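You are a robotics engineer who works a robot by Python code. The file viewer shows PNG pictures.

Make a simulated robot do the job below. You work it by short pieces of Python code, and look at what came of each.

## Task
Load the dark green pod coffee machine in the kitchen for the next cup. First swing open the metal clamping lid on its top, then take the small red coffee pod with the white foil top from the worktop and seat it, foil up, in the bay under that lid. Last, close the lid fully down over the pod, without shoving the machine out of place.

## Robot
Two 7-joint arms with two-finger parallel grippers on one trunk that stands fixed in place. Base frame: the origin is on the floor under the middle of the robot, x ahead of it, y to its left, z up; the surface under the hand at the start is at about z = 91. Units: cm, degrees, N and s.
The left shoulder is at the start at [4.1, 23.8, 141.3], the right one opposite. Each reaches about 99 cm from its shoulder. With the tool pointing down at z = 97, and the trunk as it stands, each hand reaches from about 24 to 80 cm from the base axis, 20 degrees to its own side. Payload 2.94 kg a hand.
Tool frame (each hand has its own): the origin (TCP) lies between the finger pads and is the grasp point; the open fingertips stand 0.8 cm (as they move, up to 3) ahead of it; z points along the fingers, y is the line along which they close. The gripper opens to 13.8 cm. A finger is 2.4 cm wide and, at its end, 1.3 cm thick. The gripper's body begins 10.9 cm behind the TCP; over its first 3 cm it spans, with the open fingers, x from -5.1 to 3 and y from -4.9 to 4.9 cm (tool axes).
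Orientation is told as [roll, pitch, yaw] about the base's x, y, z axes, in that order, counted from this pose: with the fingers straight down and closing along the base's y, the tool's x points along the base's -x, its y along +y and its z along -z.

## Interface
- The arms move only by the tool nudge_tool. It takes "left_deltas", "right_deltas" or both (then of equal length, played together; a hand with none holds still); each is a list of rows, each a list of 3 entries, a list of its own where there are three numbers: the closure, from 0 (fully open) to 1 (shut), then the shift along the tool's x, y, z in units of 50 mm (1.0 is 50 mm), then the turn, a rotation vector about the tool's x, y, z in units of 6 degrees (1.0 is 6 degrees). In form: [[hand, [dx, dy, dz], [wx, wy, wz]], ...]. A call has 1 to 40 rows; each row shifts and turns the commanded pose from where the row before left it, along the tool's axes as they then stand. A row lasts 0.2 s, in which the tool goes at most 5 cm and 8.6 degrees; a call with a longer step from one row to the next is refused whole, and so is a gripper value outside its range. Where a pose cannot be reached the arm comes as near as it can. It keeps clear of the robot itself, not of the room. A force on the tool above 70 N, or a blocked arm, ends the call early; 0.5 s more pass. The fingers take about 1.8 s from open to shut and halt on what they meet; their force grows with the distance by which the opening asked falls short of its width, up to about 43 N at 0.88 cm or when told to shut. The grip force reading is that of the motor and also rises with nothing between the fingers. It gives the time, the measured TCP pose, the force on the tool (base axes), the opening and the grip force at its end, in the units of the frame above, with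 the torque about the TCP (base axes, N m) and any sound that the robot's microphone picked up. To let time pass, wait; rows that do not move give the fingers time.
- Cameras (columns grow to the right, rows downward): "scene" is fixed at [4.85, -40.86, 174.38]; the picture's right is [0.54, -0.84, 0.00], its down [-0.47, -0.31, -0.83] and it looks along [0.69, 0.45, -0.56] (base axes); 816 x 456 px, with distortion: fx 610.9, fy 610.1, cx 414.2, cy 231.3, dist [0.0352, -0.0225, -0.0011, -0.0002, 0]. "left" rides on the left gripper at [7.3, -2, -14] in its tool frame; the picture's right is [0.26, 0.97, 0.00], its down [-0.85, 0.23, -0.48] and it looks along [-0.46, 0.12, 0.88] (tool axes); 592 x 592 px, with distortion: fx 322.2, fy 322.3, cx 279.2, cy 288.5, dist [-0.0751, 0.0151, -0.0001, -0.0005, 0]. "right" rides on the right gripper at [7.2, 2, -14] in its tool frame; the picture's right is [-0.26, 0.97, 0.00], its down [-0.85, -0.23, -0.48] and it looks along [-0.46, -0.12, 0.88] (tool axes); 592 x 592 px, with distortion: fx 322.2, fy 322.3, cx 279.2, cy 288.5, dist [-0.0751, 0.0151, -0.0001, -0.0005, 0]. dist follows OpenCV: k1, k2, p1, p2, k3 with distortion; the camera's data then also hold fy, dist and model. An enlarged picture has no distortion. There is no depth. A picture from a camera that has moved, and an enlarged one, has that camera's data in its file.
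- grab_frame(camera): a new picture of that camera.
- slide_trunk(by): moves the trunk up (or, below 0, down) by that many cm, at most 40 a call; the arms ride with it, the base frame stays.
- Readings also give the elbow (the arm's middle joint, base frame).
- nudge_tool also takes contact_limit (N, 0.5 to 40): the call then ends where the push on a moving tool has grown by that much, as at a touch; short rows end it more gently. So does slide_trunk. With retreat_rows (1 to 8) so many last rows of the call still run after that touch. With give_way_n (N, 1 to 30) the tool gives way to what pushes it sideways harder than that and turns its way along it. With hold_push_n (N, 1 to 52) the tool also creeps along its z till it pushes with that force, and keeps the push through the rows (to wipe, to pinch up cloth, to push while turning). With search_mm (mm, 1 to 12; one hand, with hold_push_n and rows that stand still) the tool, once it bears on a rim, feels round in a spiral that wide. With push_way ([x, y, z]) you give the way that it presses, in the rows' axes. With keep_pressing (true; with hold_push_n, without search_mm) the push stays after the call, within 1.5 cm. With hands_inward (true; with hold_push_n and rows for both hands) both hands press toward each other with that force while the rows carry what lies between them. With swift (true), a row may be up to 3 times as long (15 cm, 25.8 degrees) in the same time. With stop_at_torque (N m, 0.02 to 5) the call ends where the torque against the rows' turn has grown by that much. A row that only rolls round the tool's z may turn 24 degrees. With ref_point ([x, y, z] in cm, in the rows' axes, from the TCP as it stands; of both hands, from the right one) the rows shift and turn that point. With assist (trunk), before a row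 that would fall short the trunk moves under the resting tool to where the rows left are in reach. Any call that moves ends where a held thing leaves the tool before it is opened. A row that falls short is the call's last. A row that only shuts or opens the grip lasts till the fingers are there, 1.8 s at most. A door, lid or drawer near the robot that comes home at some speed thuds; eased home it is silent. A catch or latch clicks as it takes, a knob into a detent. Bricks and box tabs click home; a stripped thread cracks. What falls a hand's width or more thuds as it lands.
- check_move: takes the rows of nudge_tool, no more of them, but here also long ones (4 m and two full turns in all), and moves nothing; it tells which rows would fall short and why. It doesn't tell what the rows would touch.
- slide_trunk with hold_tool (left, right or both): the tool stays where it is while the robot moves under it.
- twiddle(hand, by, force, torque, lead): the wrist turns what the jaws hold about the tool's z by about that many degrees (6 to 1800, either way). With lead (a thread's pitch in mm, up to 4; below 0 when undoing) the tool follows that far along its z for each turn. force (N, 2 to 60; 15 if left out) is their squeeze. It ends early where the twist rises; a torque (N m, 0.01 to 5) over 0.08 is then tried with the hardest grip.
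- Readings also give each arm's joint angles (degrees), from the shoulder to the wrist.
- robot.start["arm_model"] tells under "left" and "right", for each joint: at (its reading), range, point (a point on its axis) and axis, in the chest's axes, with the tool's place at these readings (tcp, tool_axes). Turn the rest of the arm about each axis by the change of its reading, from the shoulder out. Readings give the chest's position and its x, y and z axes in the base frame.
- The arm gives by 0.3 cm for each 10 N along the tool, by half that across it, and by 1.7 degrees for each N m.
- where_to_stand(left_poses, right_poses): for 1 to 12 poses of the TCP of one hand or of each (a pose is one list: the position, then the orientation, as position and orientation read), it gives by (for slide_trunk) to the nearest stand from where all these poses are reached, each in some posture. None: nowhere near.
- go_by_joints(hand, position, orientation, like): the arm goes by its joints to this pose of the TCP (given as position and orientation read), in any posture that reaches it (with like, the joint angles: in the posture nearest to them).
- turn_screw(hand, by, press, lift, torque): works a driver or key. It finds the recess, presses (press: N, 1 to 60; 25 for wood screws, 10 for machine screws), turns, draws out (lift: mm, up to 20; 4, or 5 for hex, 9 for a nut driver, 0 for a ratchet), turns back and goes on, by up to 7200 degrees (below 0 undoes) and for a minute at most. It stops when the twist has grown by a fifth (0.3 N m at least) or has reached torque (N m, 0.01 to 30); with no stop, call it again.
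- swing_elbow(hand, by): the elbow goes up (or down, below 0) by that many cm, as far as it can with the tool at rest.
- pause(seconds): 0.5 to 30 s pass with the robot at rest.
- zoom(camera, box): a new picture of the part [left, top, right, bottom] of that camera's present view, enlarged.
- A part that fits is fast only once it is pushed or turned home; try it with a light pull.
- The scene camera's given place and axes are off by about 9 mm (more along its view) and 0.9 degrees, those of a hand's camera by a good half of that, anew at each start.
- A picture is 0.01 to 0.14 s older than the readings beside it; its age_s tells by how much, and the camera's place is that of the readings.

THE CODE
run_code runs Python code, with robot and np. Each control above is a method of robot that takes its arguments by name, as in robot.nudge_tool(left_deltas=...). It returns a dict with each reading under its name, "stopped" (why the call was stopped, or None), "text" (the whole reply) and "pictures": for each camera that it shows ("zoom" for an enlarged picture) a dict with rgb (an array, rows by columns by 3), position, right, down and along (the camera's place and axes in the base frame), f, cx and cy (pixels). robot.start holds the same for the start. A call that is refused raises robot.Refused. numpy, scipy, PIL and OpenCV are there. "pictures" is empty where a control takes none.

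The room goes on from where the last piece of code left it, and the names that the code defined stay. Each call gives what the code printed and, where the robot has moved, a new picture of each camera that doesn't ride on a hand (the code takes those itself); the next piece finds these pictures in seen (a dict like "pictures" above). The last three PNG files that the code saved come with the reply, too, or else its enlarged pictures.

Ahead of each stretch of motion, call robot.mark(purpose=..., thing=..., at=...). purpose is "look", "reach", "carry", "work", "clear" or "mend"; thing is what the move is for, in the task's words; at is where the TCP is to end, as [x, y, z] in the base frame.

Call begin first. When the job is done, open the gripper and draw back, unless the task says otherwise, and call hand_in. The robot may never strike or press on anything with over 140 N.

Request:
begin()

```text
The code runs in /workdir/runs/start0.
clock: 0.0
left_position: [49.95, 10.42, 145.8]
left_orientation: [0.0, 0.0, 0.0]
left_wrist_force: [-0.5, -0.1, 0.3]
left_ft_torque: [0.04, 0.02, 0.0]
left_finger_gap: 13.81
left_grasp_force: 0.1
left_joint angles: [129.5, 56.5, -88.3, 96.9, 132.1, -95.4, 66.6]
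left_elbow: [28.06, 38.27, 166.14]
right_position: [49.96, -29.18, 141.91]
right_orientation: [0.0, 0.0, 0.0]
right_wrist_force: [-0.3, -0.3, 0.0]
right_ft_torque: [-0.01, -0.03, 0.05]
right_finger_gap: 13.8
right_grasp_force: 0.0
right_joint angles: [95.0, 72.7, -58.7, 85.2, -73.9, 115.2, -141.2]
right_elbow: [27.86, -51.17, 151.88]
trunk travel left (down, up): [-55.0, 18.4]
chest position: [0.27, 0.07, 137.95]
chest axes: [[1.0, 0.0, -0.0099], [0.0, 1.0, 0.0001], [0.0099, -0.0001, 1.0]]
at 0 s; pictures: scene
```

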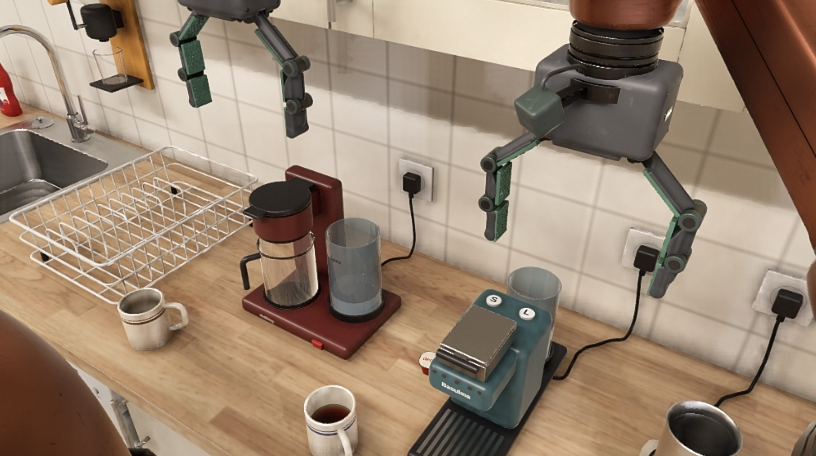

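```python
from PIL import Image
import cv2, json
def save(p,name,scale=1):
    im=Image.fromarray(p['rgb'])
    if scale!=1: im=im.resize((int(im.width*scale),int(im.height*scale)),Image.LANCZOS)
    im.save(name)
def info(p): return {k:v for k,v in p.items() if k!='rgb'}
print(robot.start.keys())
print(robot.start['arm_model'])
L0=robot.grab_frame(camera='left')['pictures']['left']
R0=robot.grab_frame(camera='right')['pictures']['right']
S0=robot.start['pictures']['scene']
Z0=robot.zoom(camera='scene',box=[390,250,590,456])['pictures']['zoom']
for p in (L0,R0,S0,Z0): print(info(p),p['rgb'].shape)
save(L0,'L0.png',1.5);save(R0,'R0.png',1.5);save(Z0,'Z0.png')
```

```text
dict_keys(['stopped', 'text', 'clock', 'left_position', 'left_orientation', 'left_wrist_force', 'left_ft_torque', 'left_finger_gap', 'left_grasp_force', 'left_joint angles', 'left_elbow', 'right_position', 'right_orientation', 'right_wrist_force', 'right_ft_torque', 'right_finger_gap', 'right_grasp_force', 'right_joint angles', 'right_elbow', 'trunk travel left (down, up)', 'chest position', 'chest axes', 'pictures', 'arm_model'])
{'left': {'at': [129.51, 56.52, -88.33, 96.86, 132.08, -95.37, 66.58], 'range': [[-66.0, 170.0], [-23.0, 147.0], [-147.0, 147.0], [2.0, 144.0], [-164.0, 164.0], [-115.0, 115.0], [-172.0, 172.0]], 'point': [[1.96, 17.51, 0.01], [3.64, 23.85, 3.43], [10.34, 29.02, 10.81], [27.47, 38.34, 28.61], [33.9, 29.36, 31.84], [49.2, 10.51, 34.21], [49.26, 10.51, 28.71]], 'axis': [[0.0001, -0.9554, -0.2954], [-0.6364, -0.2279, 0.7369], [-0.5966, -0.4601, -0.6576], [0.6504, 0.2028, -0.732], [-0.3955, 0.9132, -0.0984], [-0.9172, -0.3983, -0.0099], [-0.011, 0.0005, 0.9999]], 'slides': [False, False, False, False, False, False, False], 'tcp': [49.48, 10.49, 8.52], 'tool_axes': [[-0.9999, -0.001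, -0.011], [-0.001, 1.0, -0.0006], [0.011, -0.0005, -0.9999]]}, 'right': {'at': [94.95, 72.67, -58.7, 85.18, -73.94, 115.16, -141.25], 'range': [[-66.0, 170.0], [-23.0, 147.0], [-147.0, 147.0], [2.0, 144.0], [-164.0, 164.0], [-115.0, 115.0], [-172.0, 172.0]], 'point': [[1.96, -17.47, 0.02], [4.14, -24.17, 2.29], [10.48, -32.84, 5.55], [27.35, -51.09, 14.46], [36.71, -47.43, 20.05], [49.1, -29.02, 30.18], [49.16, -29.01, 24.68]], 'axis': [[-0.0001, -0.9553, 0.2957], [0.0866, -0.2946, -0.9517], [0.5644, -0.7727, 0.2905], [-0.5005, -0.0405, 0.8648], [0.7015, 0.5663, 0.4325], [-0.6259, 0.7799, -0.0059], [0.0101, 0.0005, -1.0]], 'slides': [False, False, False, False, False, False, False], 'tcp': [49.36, -29.0, 4.48], 'tool_axes': [[-1.0, 0.0, -0.0101], [0.0, 1.0, 0.0005], [0.0101, 0.0005, -1.0]]}}
{'position': array([ 42.74,   8.47, 159.85]), 'right': array([-2.639e-01,  9.645e-01, -8.000e-04]), 'down': array([0.8474, 0.2323, 0.4774]), 'along': array([ 0.4607,  0.1253, -0.8787]), 'f': 322.2, 'cx': 279.2, 'cy': 288.5, 'fy': 322.3, 'dist': array([-0.0751,  0.0151, -0.0001, -0.0005,  0.    ]), 'model': 'radial', 'age_s': 0.037} (592, 592, 3)
{'position': array([ 42.63, -27.2 , 155.77]), 'right': array([ 0.2614,  0.9653, -0.001 ]), 'down': array([ 0.8494, -0.2295,  0.4754]), 'along': array([ 0.4586, -0.1251, -0.8798]), 'f': 322.2, 'cx': 279.2, 'cy': 288.5, 'fy': 322.3, 'dist': array([-0.0751,  0.0151, -0.0001, -0.0005,  0.    ]), 'model': 'radial', 'age_s': 0.017} (592, 592, 3)
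{'position': array([  4.85, -40.86, 174.38]), 'right': array([ 0.5434, -0.8394,  0.    ]), 'down': array([-0.4724, -0.3058, -0.8266]), 'along': array([ 0.6939,  0.4492, -0.5628]), 'f': 610.9, 'cx': 414.2, 'cy': 231.3, 'fy': 610.1, 'dist': array([ 0.0352, -0.0225, -0.0011, -0.0002,  0.    ]), 'model': 'radial', 'age_s': 0.02} (456, 816, 3)
{'position': array([  4.85, -40.86, 174.38]), 'right': array([ 0.5434, -0.8394,  0.    ]), 'down': array([-0.4724, -0.3058, -0.8266]), 'along': array([ 0.6939,  0.4492, -0.5628]), 'f': 1344.9, 'cx': 241.4, 'cy': -41.3, 'age_s': 0.02} (453, 816, 3)
at 0 s; pictures: L0.png, R0.png, Z0.png
```

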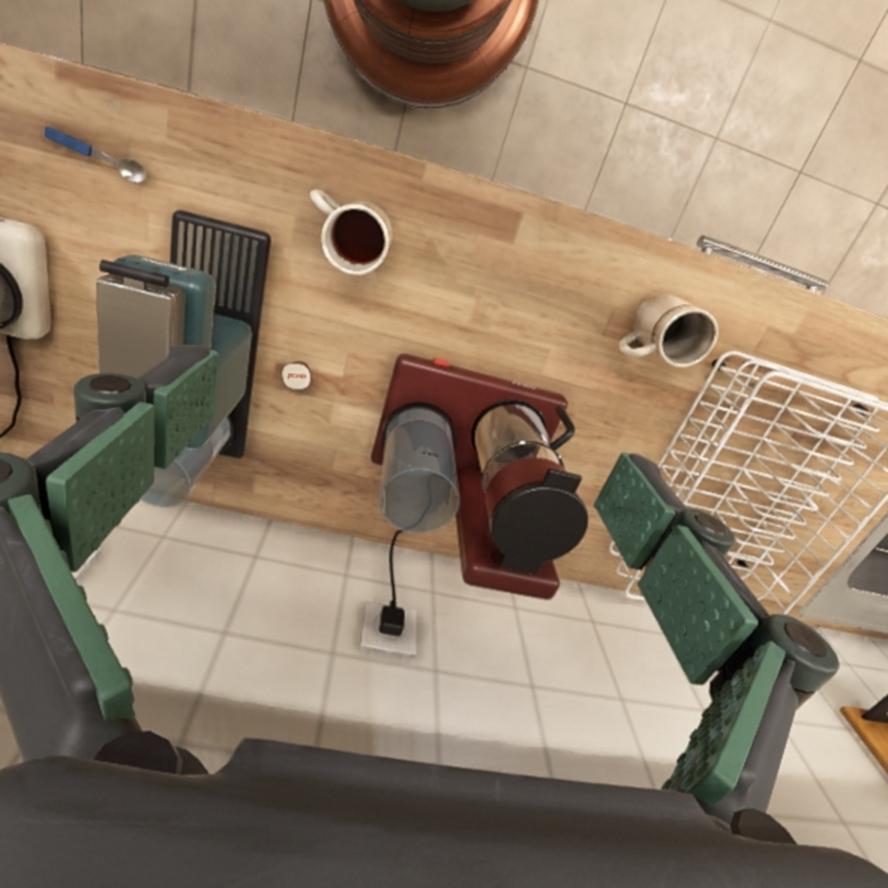

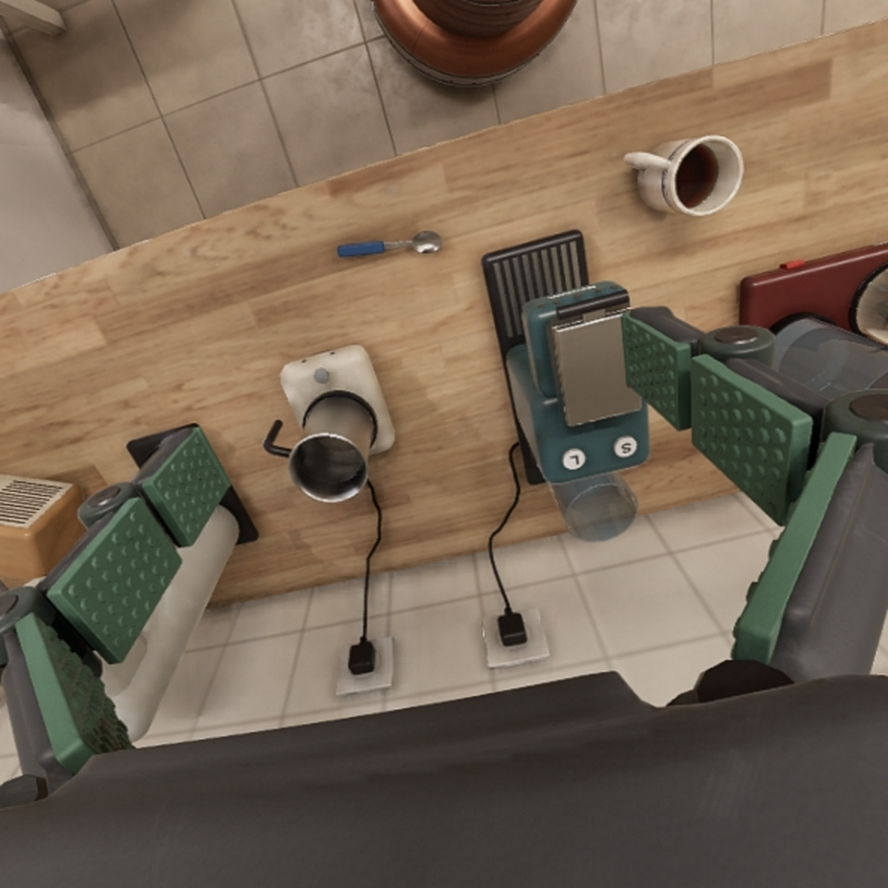

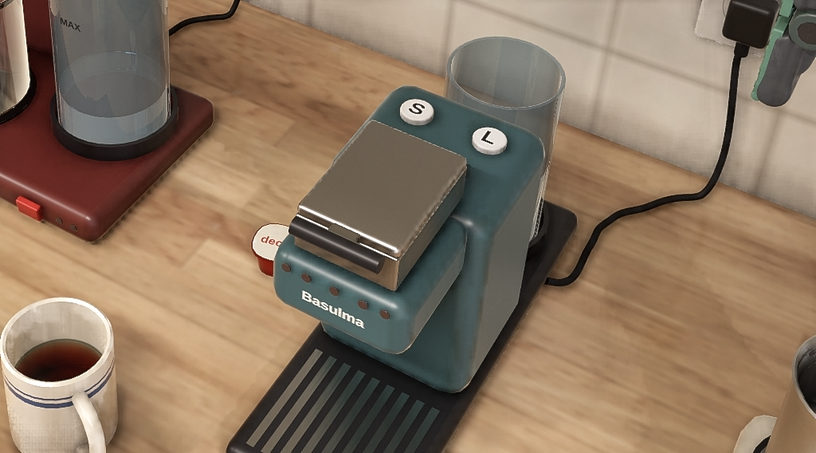

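```python
ZS=robot.zoom(camera='scene',box=[410,295,546,395])['pictures']['zoom']
ZL=robot.zoom(camera='left',box=[55,155,155,255])['pictures']['zoom']
ZR=robot.zoom(camera='right',box=[335,180,445,290])['pictures']['zoom']
for p in (ZS,ZL,ZR): print(info(p),p['rgb'].shape)
save(ZS,'ZS.png',1.5);save(ZL,'ZL.png',1.5);save(ZR,'ZR.png',1.5)
```

```text
{'position': array([  4.85, -40.86, 174.38]), 'right': array([ 0.5434, -0.8394,  0.    ]), 'down': array([-0.4724, -0.3058, -0.8266]), 'along': array([ 0.6939,  0.4492, -0.5628]), 'f': 2767.6, 'cx': 119.4, 'cy': -289.0, 'age_s': 0.02} (453, 816, 3)
{'position': array([ 42.74,   8.47, 159.85]), 'right': array([-2.639e-01,  9.645e-01, -8.000e-04]), 'down': array([0.8474, 0.2323, 0.4774]), 'along': array([ 0.4607,  0.1253, -0.8787]), 'f': 1748.4, 'cx': 1273.6, 'cy': 767.2, 'age_s': 0.037} (592, 592, 3)
{'position': array([ 42.63, -27.2 , 155.77]), 'right': array([ 0.2614,  0.9653, -0.001 ]), 'down': array([ 0.8494, -0.2295,  0.4754]), 'along': array([ 0.4586, -0.1251, -0.8798]), 'f': 1662.0, 'cx': -288.5, 'cy': 579.8, 'age_s': 0.017} (592, 592, 3)
at 0 s; pictures: ZS.png, ZL.png, ZR.png
```

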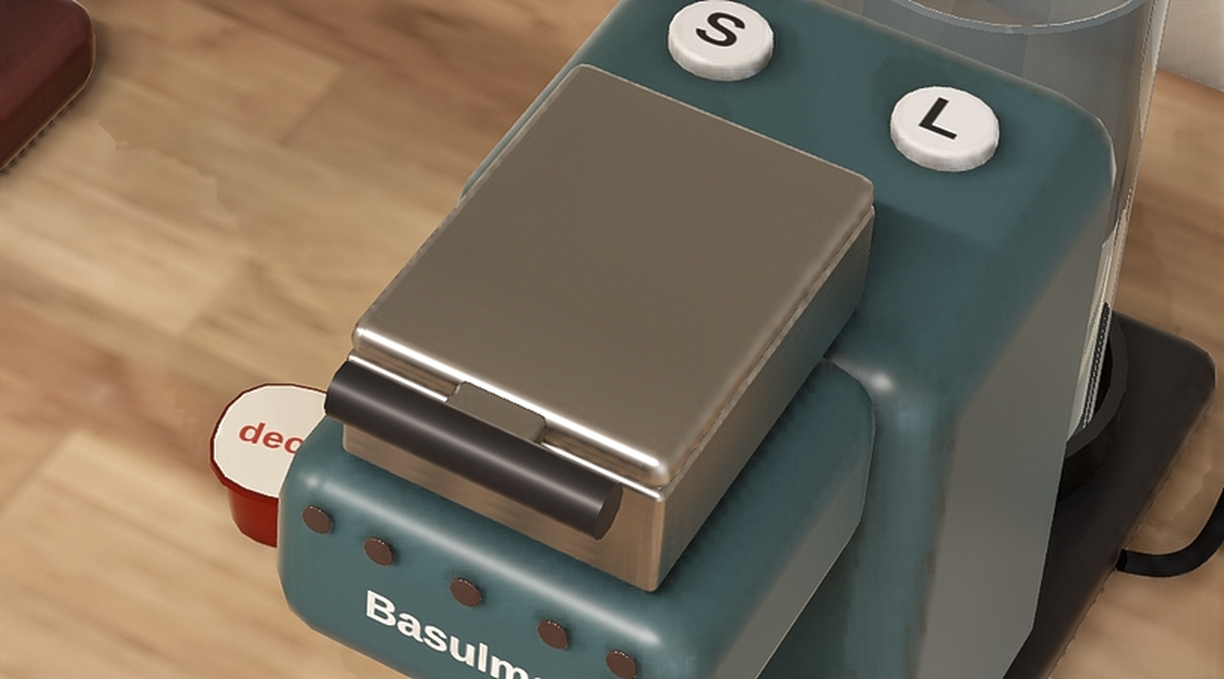

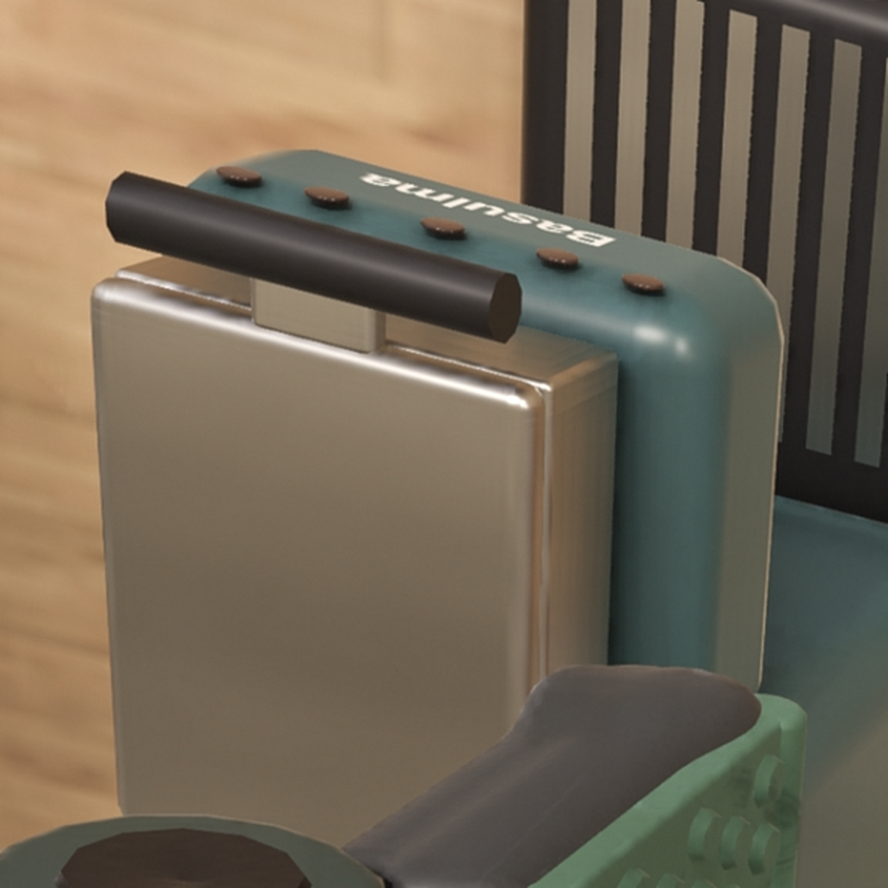

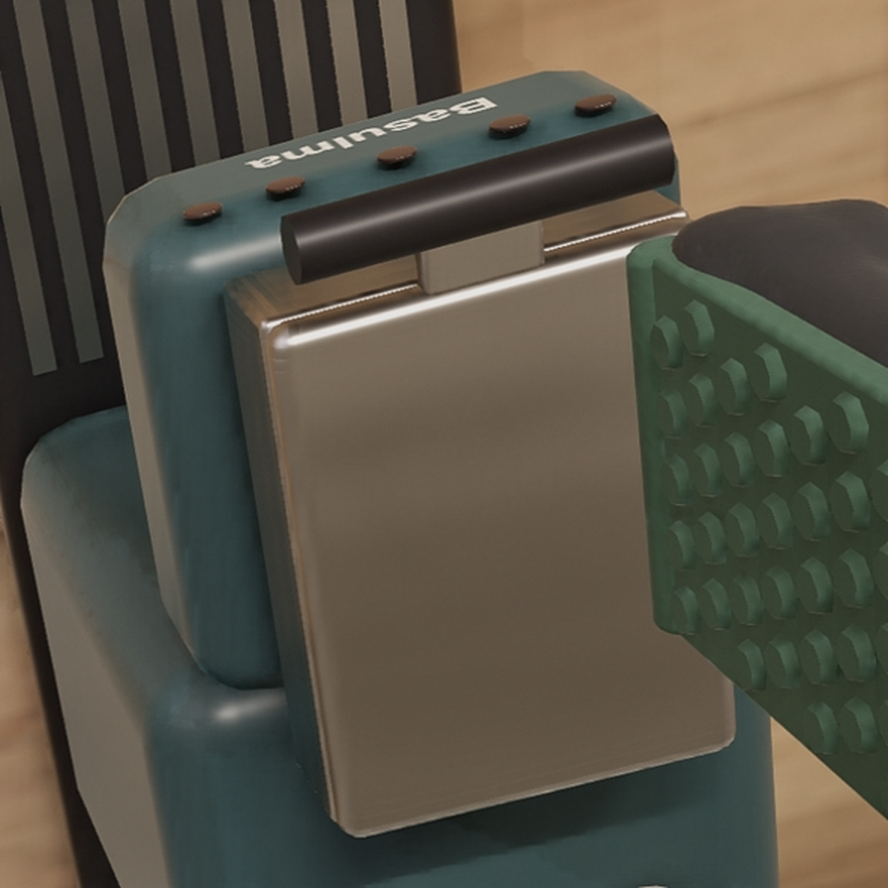

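```python
def ray(p,u,v,s=1):
    u=(u+0.5)/s-0.5 if s!=1 else u; v=(v+0.5)/s-0.5 if s!=1 else v
    fy=p.get('fy',p['f'])
    if 'dist' in p:
        K=np.array([[p['f'],0,p['cx']],[0,fy,p['cy']],[0,0,1]])
        x,y=cv2.undistortPoints(np.array([[[u,v]]],float),K,np.array(p['dist']))[0,0]
    else: x,y=(u-p['cx'])/p['f'],(v-p['cy'])/fy
    d=x*np.array(p['right'])+y*np.array(p['down'])+np.array(p['along'])
    return np.array(p['position'],float),d/np.linalg.norm(d)
def tri(*rs):
    A=np.zeros((3,3));b=np.zeros(3)
    for o,d in rs:
        M=np.eye(3)-np.outer(d,d);A+=M;b+=M@o
    X=np.linalg.solve(A,b)
    return X,[float(np.linalg.norm(np.cross(X-o,d))) for o,d in rs]
def onz(r,z):
    o,d=r;return o+d*(z-o[2])/d[2]
def proj(p,X,s=1):
    X=np.atleast_2d(X)-np.array(p['position'])
    c=np.stack([X@np.array(p[k]) for k in('right','down','along')],1)
    K=np.array([[p['f'],0,p['cx']],[0,p.get('fy',p['f']),p['cy']],[0,0,1]])
    uv,_=cv2.projectPoints(c,np.zeros(3),np.zeros(3),K,np.array(p.get('dist',np.zeros(5)),float))
    return (uv[:,0]+0.5)*s-0.5
np.set_printoptions(precision=2,suppress=True)
pts={'dotL':((317,519),(643,284),(595,105)),'dot2':((378,551),(558,259),(508,126)),'dot3':((465,592),(443,228),(396,157)),'dot4':((553,635),(326,197),(285,187)),'dotR':((621,663),(239,176),(202,213)),
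'barR':((609,512),(118,207),(291,249)),'barL':((338,390),(505,307),(667,147)),
'lidFR':((665,470),(97,290),(282,338)),'lidFL':((358,330),(533,400),None),'lidBR':((868,182),(122,812),(355,835)),'lidBL':((581,66),None,(732,745)),
'boxFRtop':((661,494),(120,274),(266,326)),'boxFLtop':((350,357),(547,386),(684,214)),'boxFRbot':((655,591),None,(226,288)),'boxFLbot':((345,450),(617,353),None)}
for k,v in pts.items():
    rs=[ray(p,*q,1.5) for p,q in zip((ZS,ZL,ZR),v) if q]
    X,e=tri(*rs)
    s=f'{k} {X} {np.array(e)}'
    if v[1] and v[2]: X2,e2=tri(*rs[1:]); s+=f'  LR {X2} {np.array(e2)}'
    print(s)
ZP=robot.zoom(camera='left',box=[150,200,250,300])['pictures']['zoom']
save(ZP,'ZP.png',1.5)
ZB=robot.zoom(camera='right',box=[345,260,445,365])['pictures']['zoom']
save(ZB,'ZB.png',1.5)
```

```text
dotL [ 56.75 -11.39 110.06] [0.63 0.78 0.66]  LR [ 57.03 -11.71 109.62] [0.62 0.62]
dot2 [ 56.7  -12.9  110.05] [0.65 0.78 0.67]  LR [ 57.   -13.25 109.58] [0.62 0.62]
dot3 [ 56.71 -14.92 110.07] [0.64 0.76 0.66]  LR [ 57.01 -15.28 109.6 ] [0.6 0.6]
dot4 [ 56.71 -16.94 110.09] [0.64 0.76 0.64]  LR [ 57.01 -17.32 109.63] [0.6 0.6]
dotR [ 56.76 -18.45 110.12] [0.64 0.74 0.66]  LR [ 57.08 -18.85 109.59] [0.58 0.58]
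barR [ 56.47 -17.97 114.46] [0.58 0.77 0.61]  LR [ 56.74 -18.31 114.13] [0.61 0.61]
barL [ 56.46 -11.85 114.35] [0.53 0.78 0.59]  LR [ 56.68 -12.11 114.12] [0.62 0.62]
lidFR [ 57.94 -18.35 114.51] [0.52 0.75 0.61]  LR [ 58.2  -18.67 114.19] [0.61 0.61]
lidFL [ 58.14 -11.14 114.65] [0.52 0.52]
lidBR [ 67.51 -18.26 114.69] [0.61 0.66 0.52]  LR [ 67.92 -18.61 114.33] [0.48 0.48]
lidBL [ 66.98 -11.47 114.75] [0.42 0.42]
boxFRtop [ 57.86 -18.39 113.87] [0.55 0.69 0.63]  LR [ 58.14 -18.75 113.41] [0.56 0.56]
boxFLtop [ 57.82 -11.37 113.82] [0.58 0.75 0.62]  LR [ 58.08 -11.67 113.48] [0.6 0.6]
boxFRbot [ 57.06 -18.67 111.93] [0.43 0.43]
boxFLbot [ 57.97 -11.1  111.39] [0.58 0.58]
at 0 s; pictures: ZP.png, ZB.png
```

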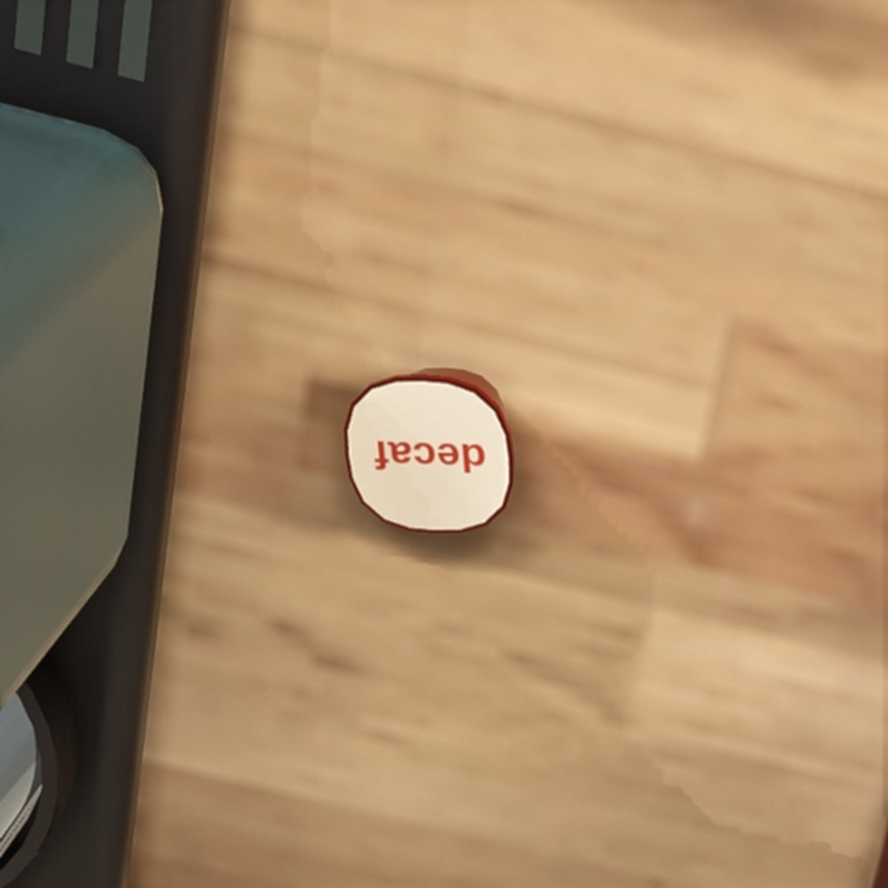

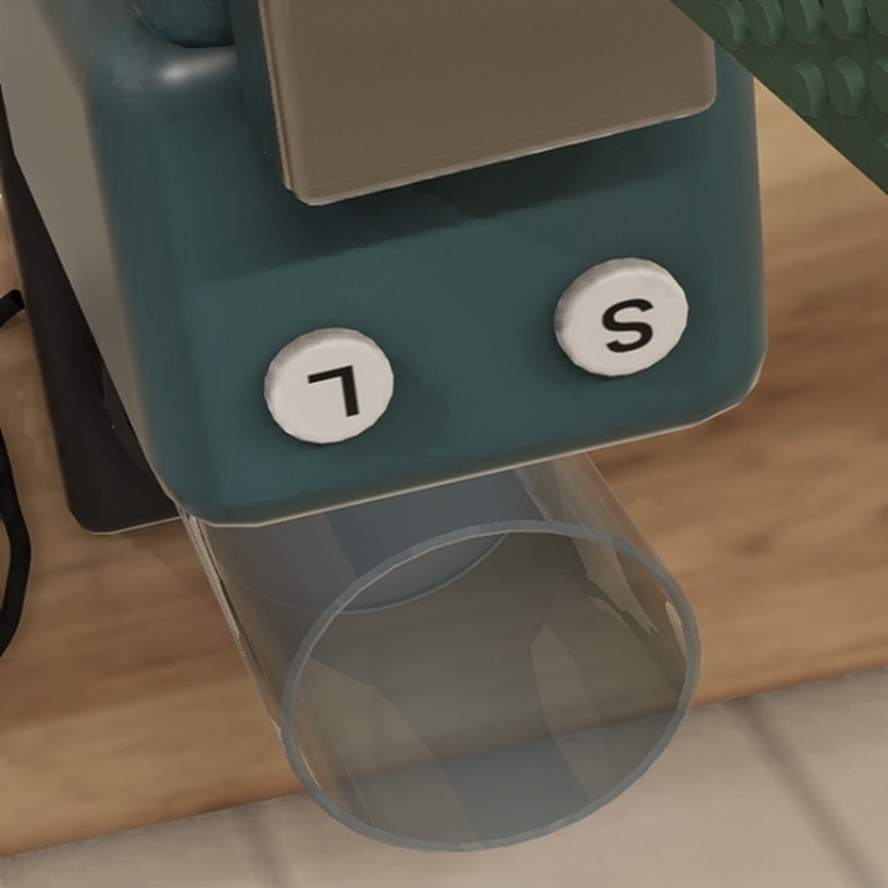

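```python
ZC=robot.zoom(camera='scene',box=[250,0,600,195])['pictures']['zoom']
save(ZC,'ZC.png',1.5)
ZC2=robot.zoom(camera='scene',box=[500,0,816,176])['pictures']['zoom']
save(ZC2,'ZC2.png',1.5)
save(S0,'S0.png',2)
for uv in [(330,27),(450,55),(530,73),(740,110)]:
    o,d=ray(S0,*uv)
    print(uv,[ (o+d*(x-o[0])/d[0]) for x in (52,56,60,65,70,80,88)])
print('wall foot',onz(ray(L0,300,522,1.5),91),onz(ray(R0,400,568,1.5),91),onz(ray(S0,640,345),91))
print('pod',tri(ray(ZP,429,455,1.5),ray(ZS,285,440,1.5)))
```

```text
(330, 27) [array([ 52.  ,  -0.42, 156.93]), array([ 56.  ,   3.01, 155.45]), array([ 60.  ,   6.44, 153.97]), array([ 65.  ,  10.73, 152.12]), array([ 70.  ,  15.02, 150.27]), array([ 80.  ,  23.59, 146.56]), array([ 88.  ,  30.45, 143.6 ])]
(450, 55) [array([ 52.  , -14.15, 156.6 ]), array([ 56.  , -11.88, 155.1 ]), array([ 60.  ,  -9.61, 153.59]), array([ 65.  ,  -6.78, 151.7 ]), array([ 70.  ,  -3.95, 149.82]), array([ 80.  ,   1.72, 146.05]), array([ 88.  ,   6.25, 143.03])]
(530, 73) [array([ 52.  , -21.88, 156.45]), array([ 56.  , -20.27, 154.93]), array([ 60.  , -18.66, 153.41]), array([ 65.  , -16.65, 151.51]), array([ 70.  , -14.64, 149.61]), array([ 80.  , -10.62, 145.81]), array([ 88.  ,  -7.4 , 142.77])]
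(740, 110) [array([ 52.  , -37.98, 156.81]), array([ 56.  , -37.73, 155.32]), array([ 60.  , -37.49, 153.83]), array([ 65.  , -37.18, 151.97]), array([ 70.  , -36.88, 150.1 ]), array([ 80.  , -36.26, 146.38]), array([ 88.  , -35.77, 143.39])]
wall foot [102.28   2.3   91.  ] [102.25 -46.97  91.  ] [ 98.69 -31.13  91.  ]
pod (array([72.  , -1.48, 94.19]), [0.8183760167789549, 0.818376016778955])
at 0 s; pictures: ZC.png, ZC2.png, S0.png
```

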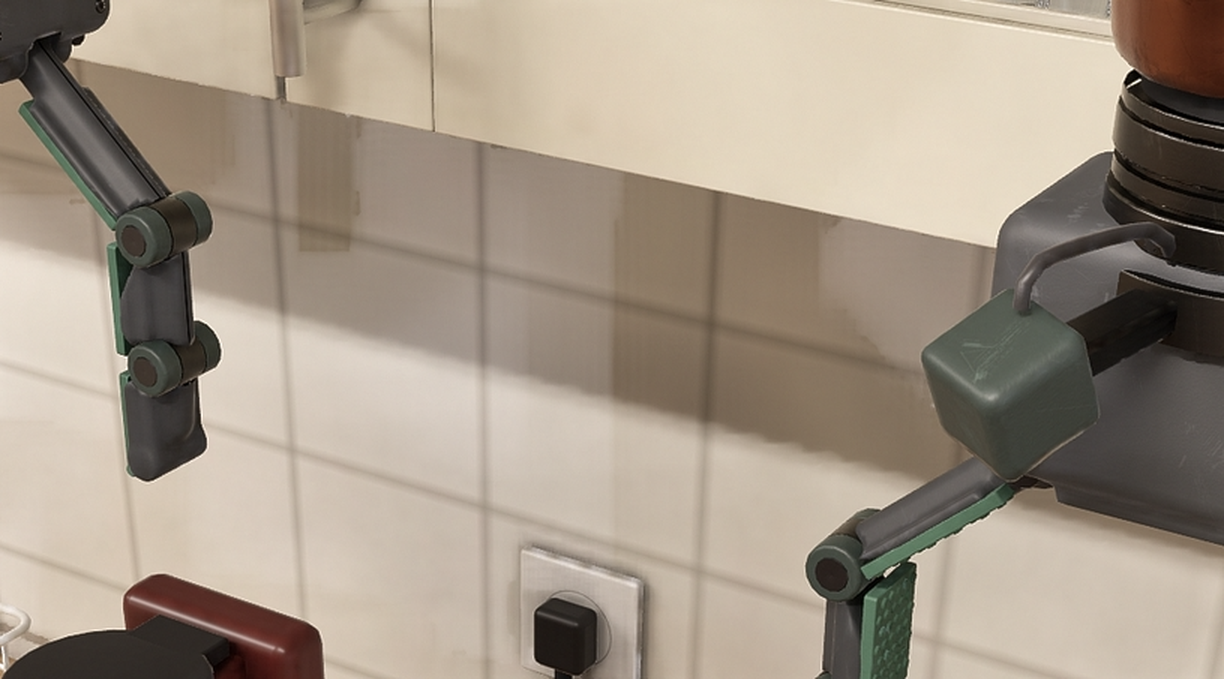

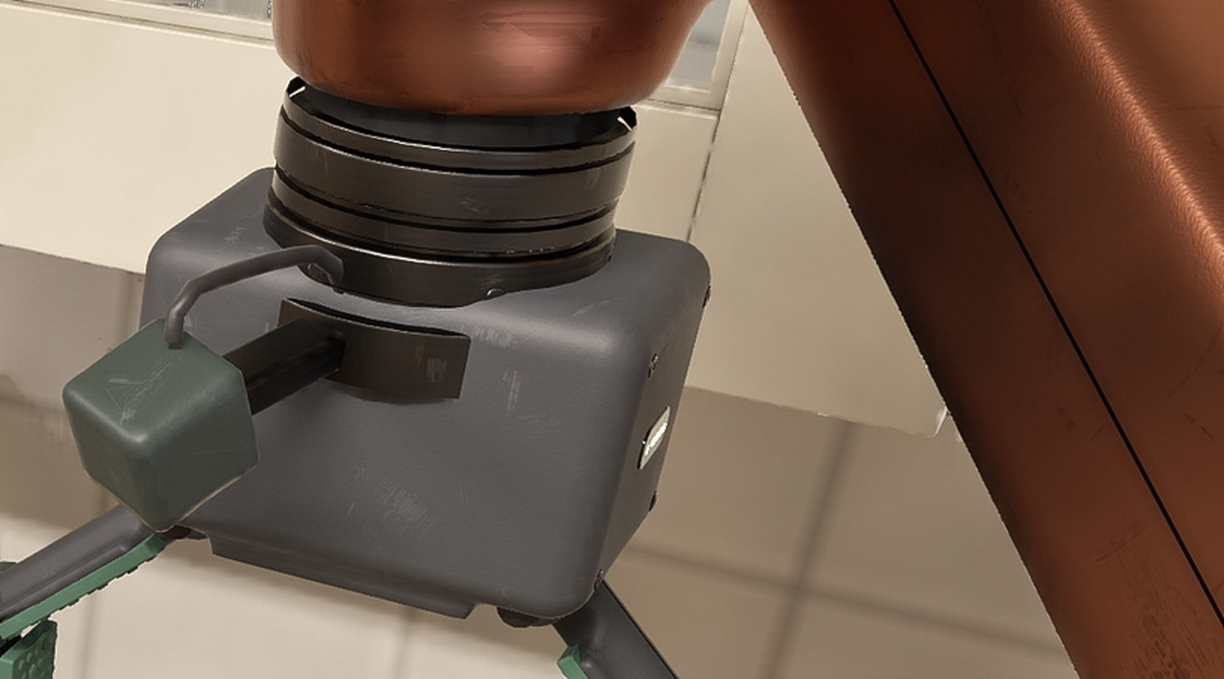

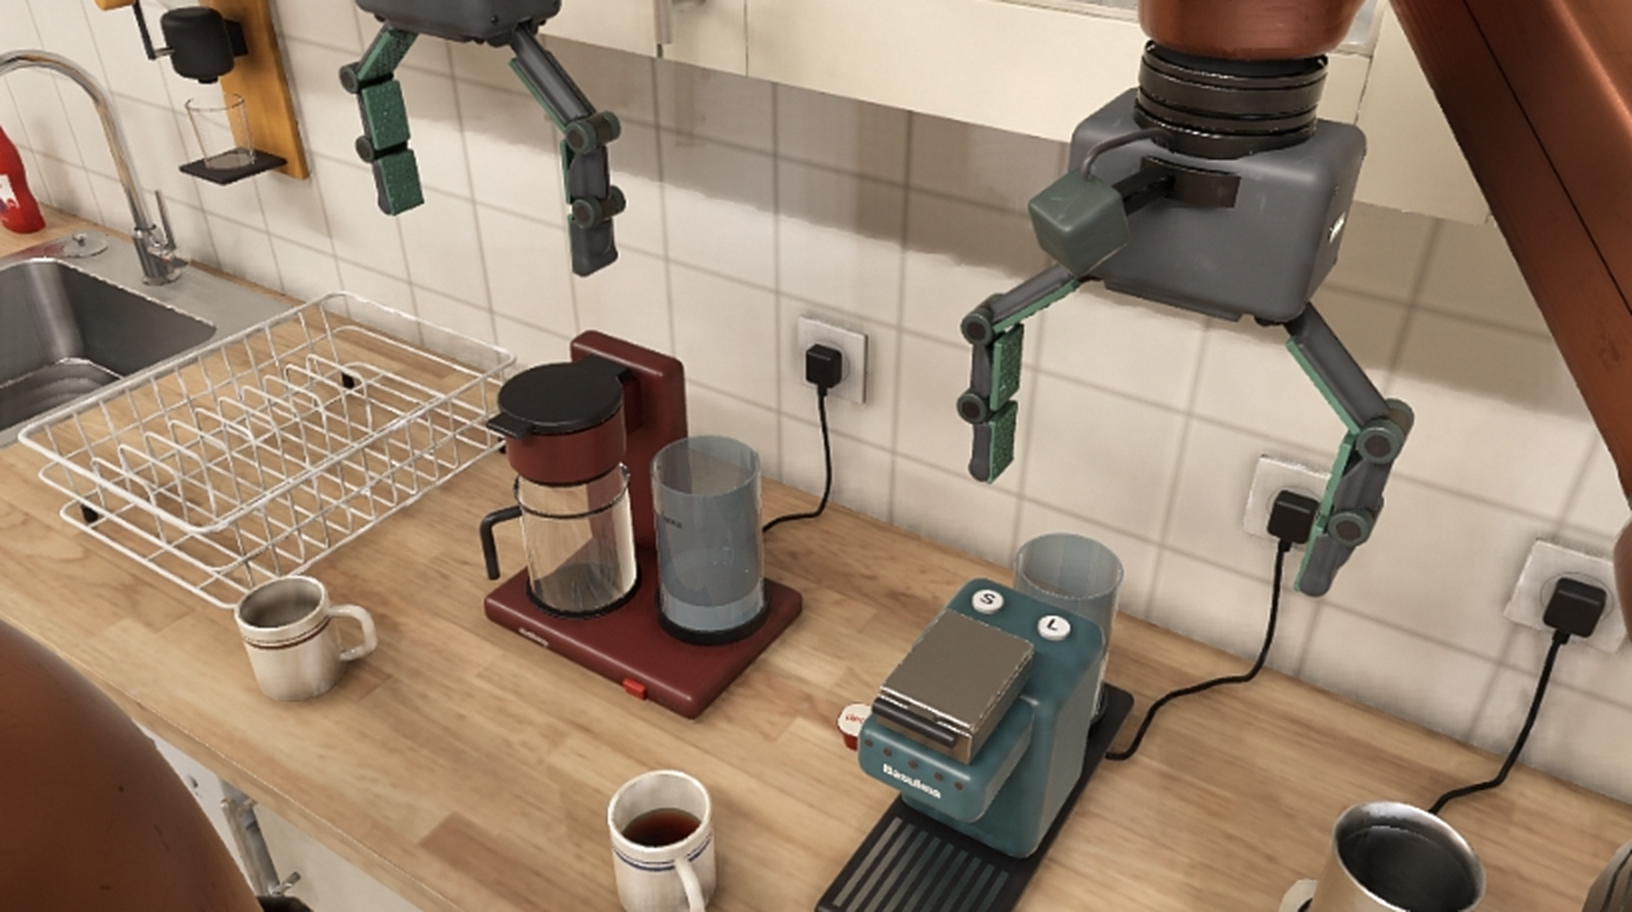

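```python
from scipy.spatial.transform import Rotation as Rot, Slerp
from PIL import ImageDraw
RB=np.diag([-1.,1,-1])
def o2R(o): return Rot.from_euler('xyz',o,degrees=True).as_matrix()@RB
def R2o(R): return Rot.from_matrix(R@RB).as_euler('xyz',degrees=True)
st=robot.start
def pose(r,h): return np.array(r[h+'_position'],float),o2R(r[h+'_orientation'])
def overlay(p,Xs,name=None,s=1.5,col='red'):
    im=Image.fromarray(p['rgb']); im=im.resize((int(im.width*s),int(im.height*s)),Image.LANCZOS)
    d=ImageDraw.Draw(im)
    for u,v in proj(p,Xs,s):
        d.line([u-5,v,u+5,v],fill=col);d.line([u,v-5,u,v+5],fill=col)
    if name: im.save(name)
    return im
def tips(r,h,z=0.8):
    P,R=pose(r,h);g=r[h+'_finger_gap']/2
    return np.array([P+R@np.array([x,y,z]) for y in(-g,g) for x in(-1.2,1.2)])
def hcat(ims,name):
    W=sum(i.width for i in ims);H=max(i.height for i in ims);o=Image.new('RGB',(W,H));x=0
    for i in ims:o.paste(i,(x,0));x+=i.width
    o.save(name)
F={}
for h,P0 in(('right',R0),('left',L0)):
    T=tips(st,h);uv=proj(P0,T);ims=[]
    for k in(0,1):
        c=uv[2*k:2*k+2].mean(0).round().astype(int)
        z=robot.zoom(camera=h,box=[int(c[0]-50),int(c[1]-40),int(c[0]+50),int(c[1]+60)])['pictures']['zoom'];F[h,k]=z
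        ims.append(overlay(z,T,s=1.25)); print(h,k,proj(z,T[2*k:2*k+2],1.25))
    hcat(ims,f'F{h}.png')
ims=[]
for h in('right','left'):
    T=tips(st,h);uv=proj(S0,T)
    for k in (0,1):
        c=uv[2*k:2*k+2].mean(0).round().astype(int)
        z=robot.zoom(camera='scene',box=[int(c[0]-68),int(c[1]-56),int(c[0]+68),int(c[1]+20)])['pictures']['zoom'];F['s',h,k]=z
        ims.append(overlay(z,T,s=1)); print('s',h,k,proj(z,T[2*k:2*k+2],1))
o=Image.new('RGB',(1632,912))
for i,im in enumerate(ims): o.paste(im,((i%2)*816,(i//2)*456))
o.save('Fs.png')
```

```text
right 0 [[446.59 421.  ]
 [308.36 162.97]]
right 1 [[371.84 457.4 ]
 [348.99 142.36]]
left 0 [[362.76 458.  ]
 [386.63 142.35]]
left 1 [[291.28 420.3 ]
 [429.16 163.16]]
s right 0 [[433.35 287.43]
 [387.96 377.17]]
s right 1 [[438.24 295.86]
 [372.84 367.4 ]]
s left 0 [[450.24 307.82]
 [363.36 354.75]]
s left 1 [[452.39 315.02]
 [361.34 354.36]]
at 0 s; pictures: Fright.png, Fleft.png, Fs.png
```

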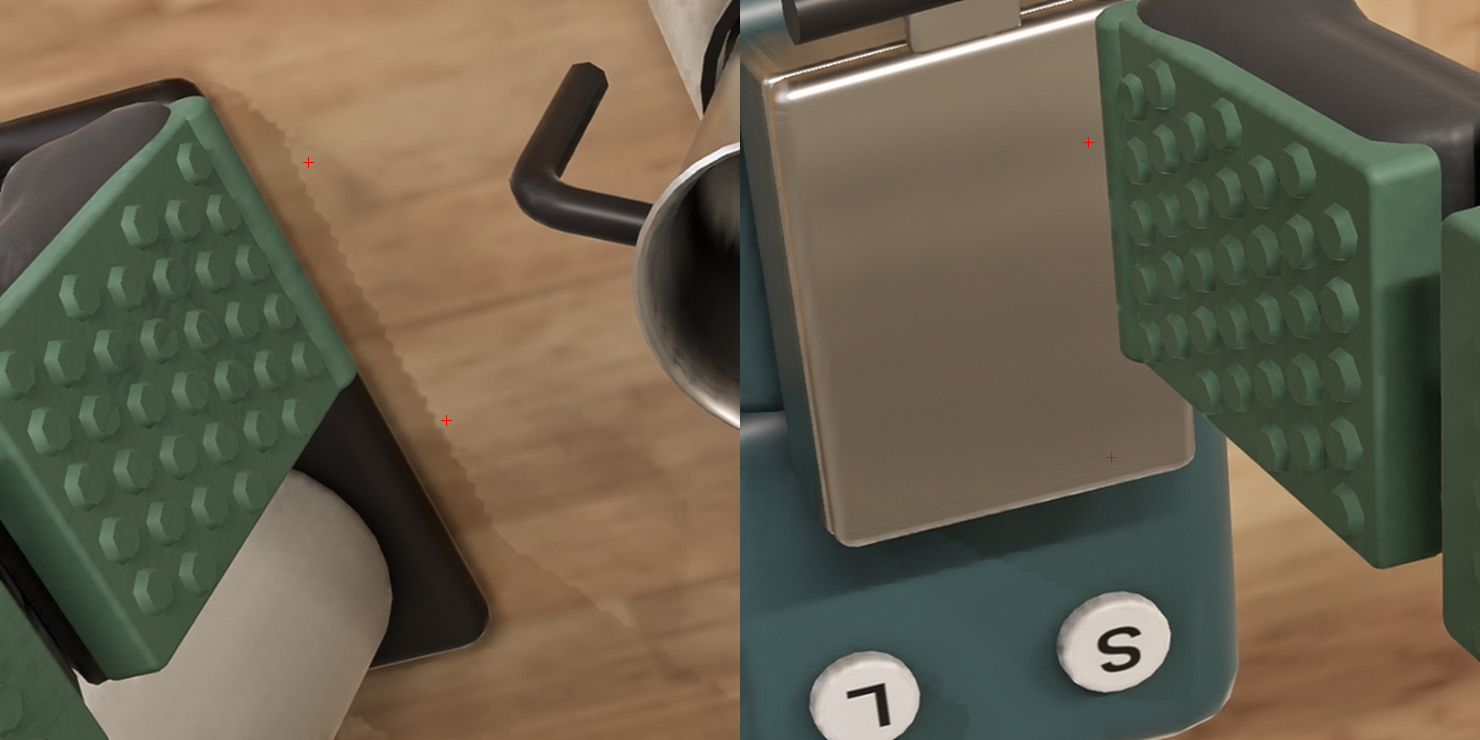

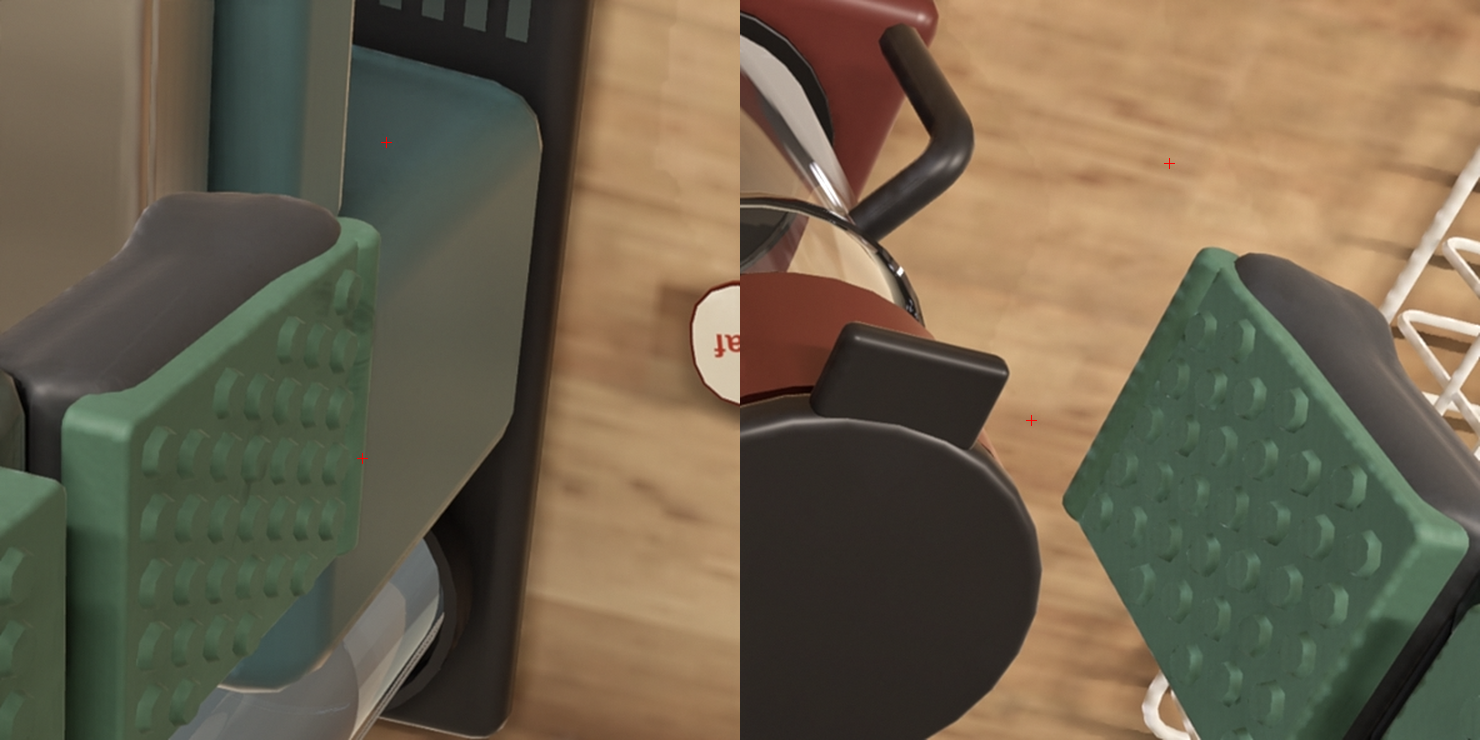

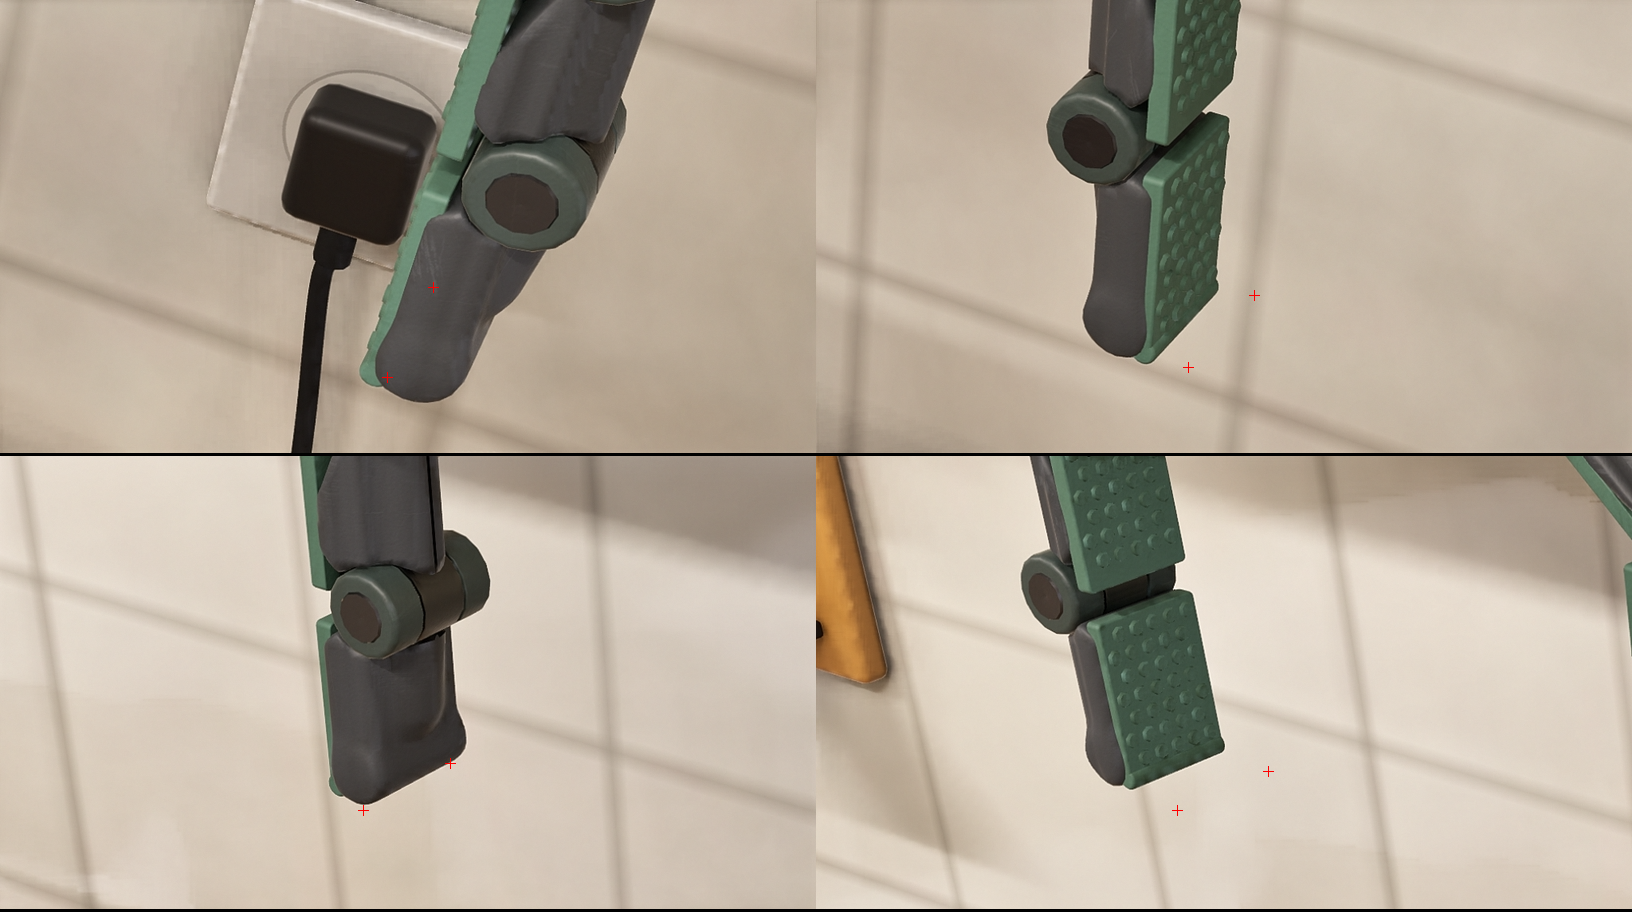

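```python
def zoom_at(cam,Pfull,X,w=None):
    c=proj(Pfull,X)[0]
    W,H=(816,456) if cam=='scene' else (592,592)
    w=w or (136 if cam=='scene' else 100); h=int(w*H/W)
    l=int(np.clip(c[0]-w/2,0,W-w));t=int(np.clip(c[1]-h/2,0,H-h))
    return robot.zoom(camera=cam,box=[l,t,l+w,t+h])['pictures']['zoom']
sw,_=tri(ray(L0,441,362,1.5),ray(R0,793,265,1.5),ray(S0,317,345));print(sw)
pl,_=tri(ray(L0,392,620,1.5),ray(S0,411,182));print(pl)
pl2,_=tri(ray(R0,512,630,1.5),ray(S0,646,258));print(pl2)
A=[zoom_at(c,p,sw) for c,p in(('scene',S0),('left',L0),('right',R0))]
hcat([Image.fromarray(a['rgb']) for a in A],'A.png')
B=[zoom_at(c,p,pl) for c,p in(('scene',S0),('left',L0))]
hcat([Image.fromarray(a['rgb']) for a in B],'B.png')
C=[zoom_at(c,p,[56,-15,93],w) for c,p,w in(('scene',S0,136),('left',L0,100),('right',R0,100))]
hcat([Image.fromarray(a['rgb']) for a in C],'C.png')
```

```text
[64.79 18.39 92.37]
[ 97.95  19.78 111.75]
[ 95.64 -28.89 113.08]
at 0 s; pictures: A.png, B.png, C.png
```

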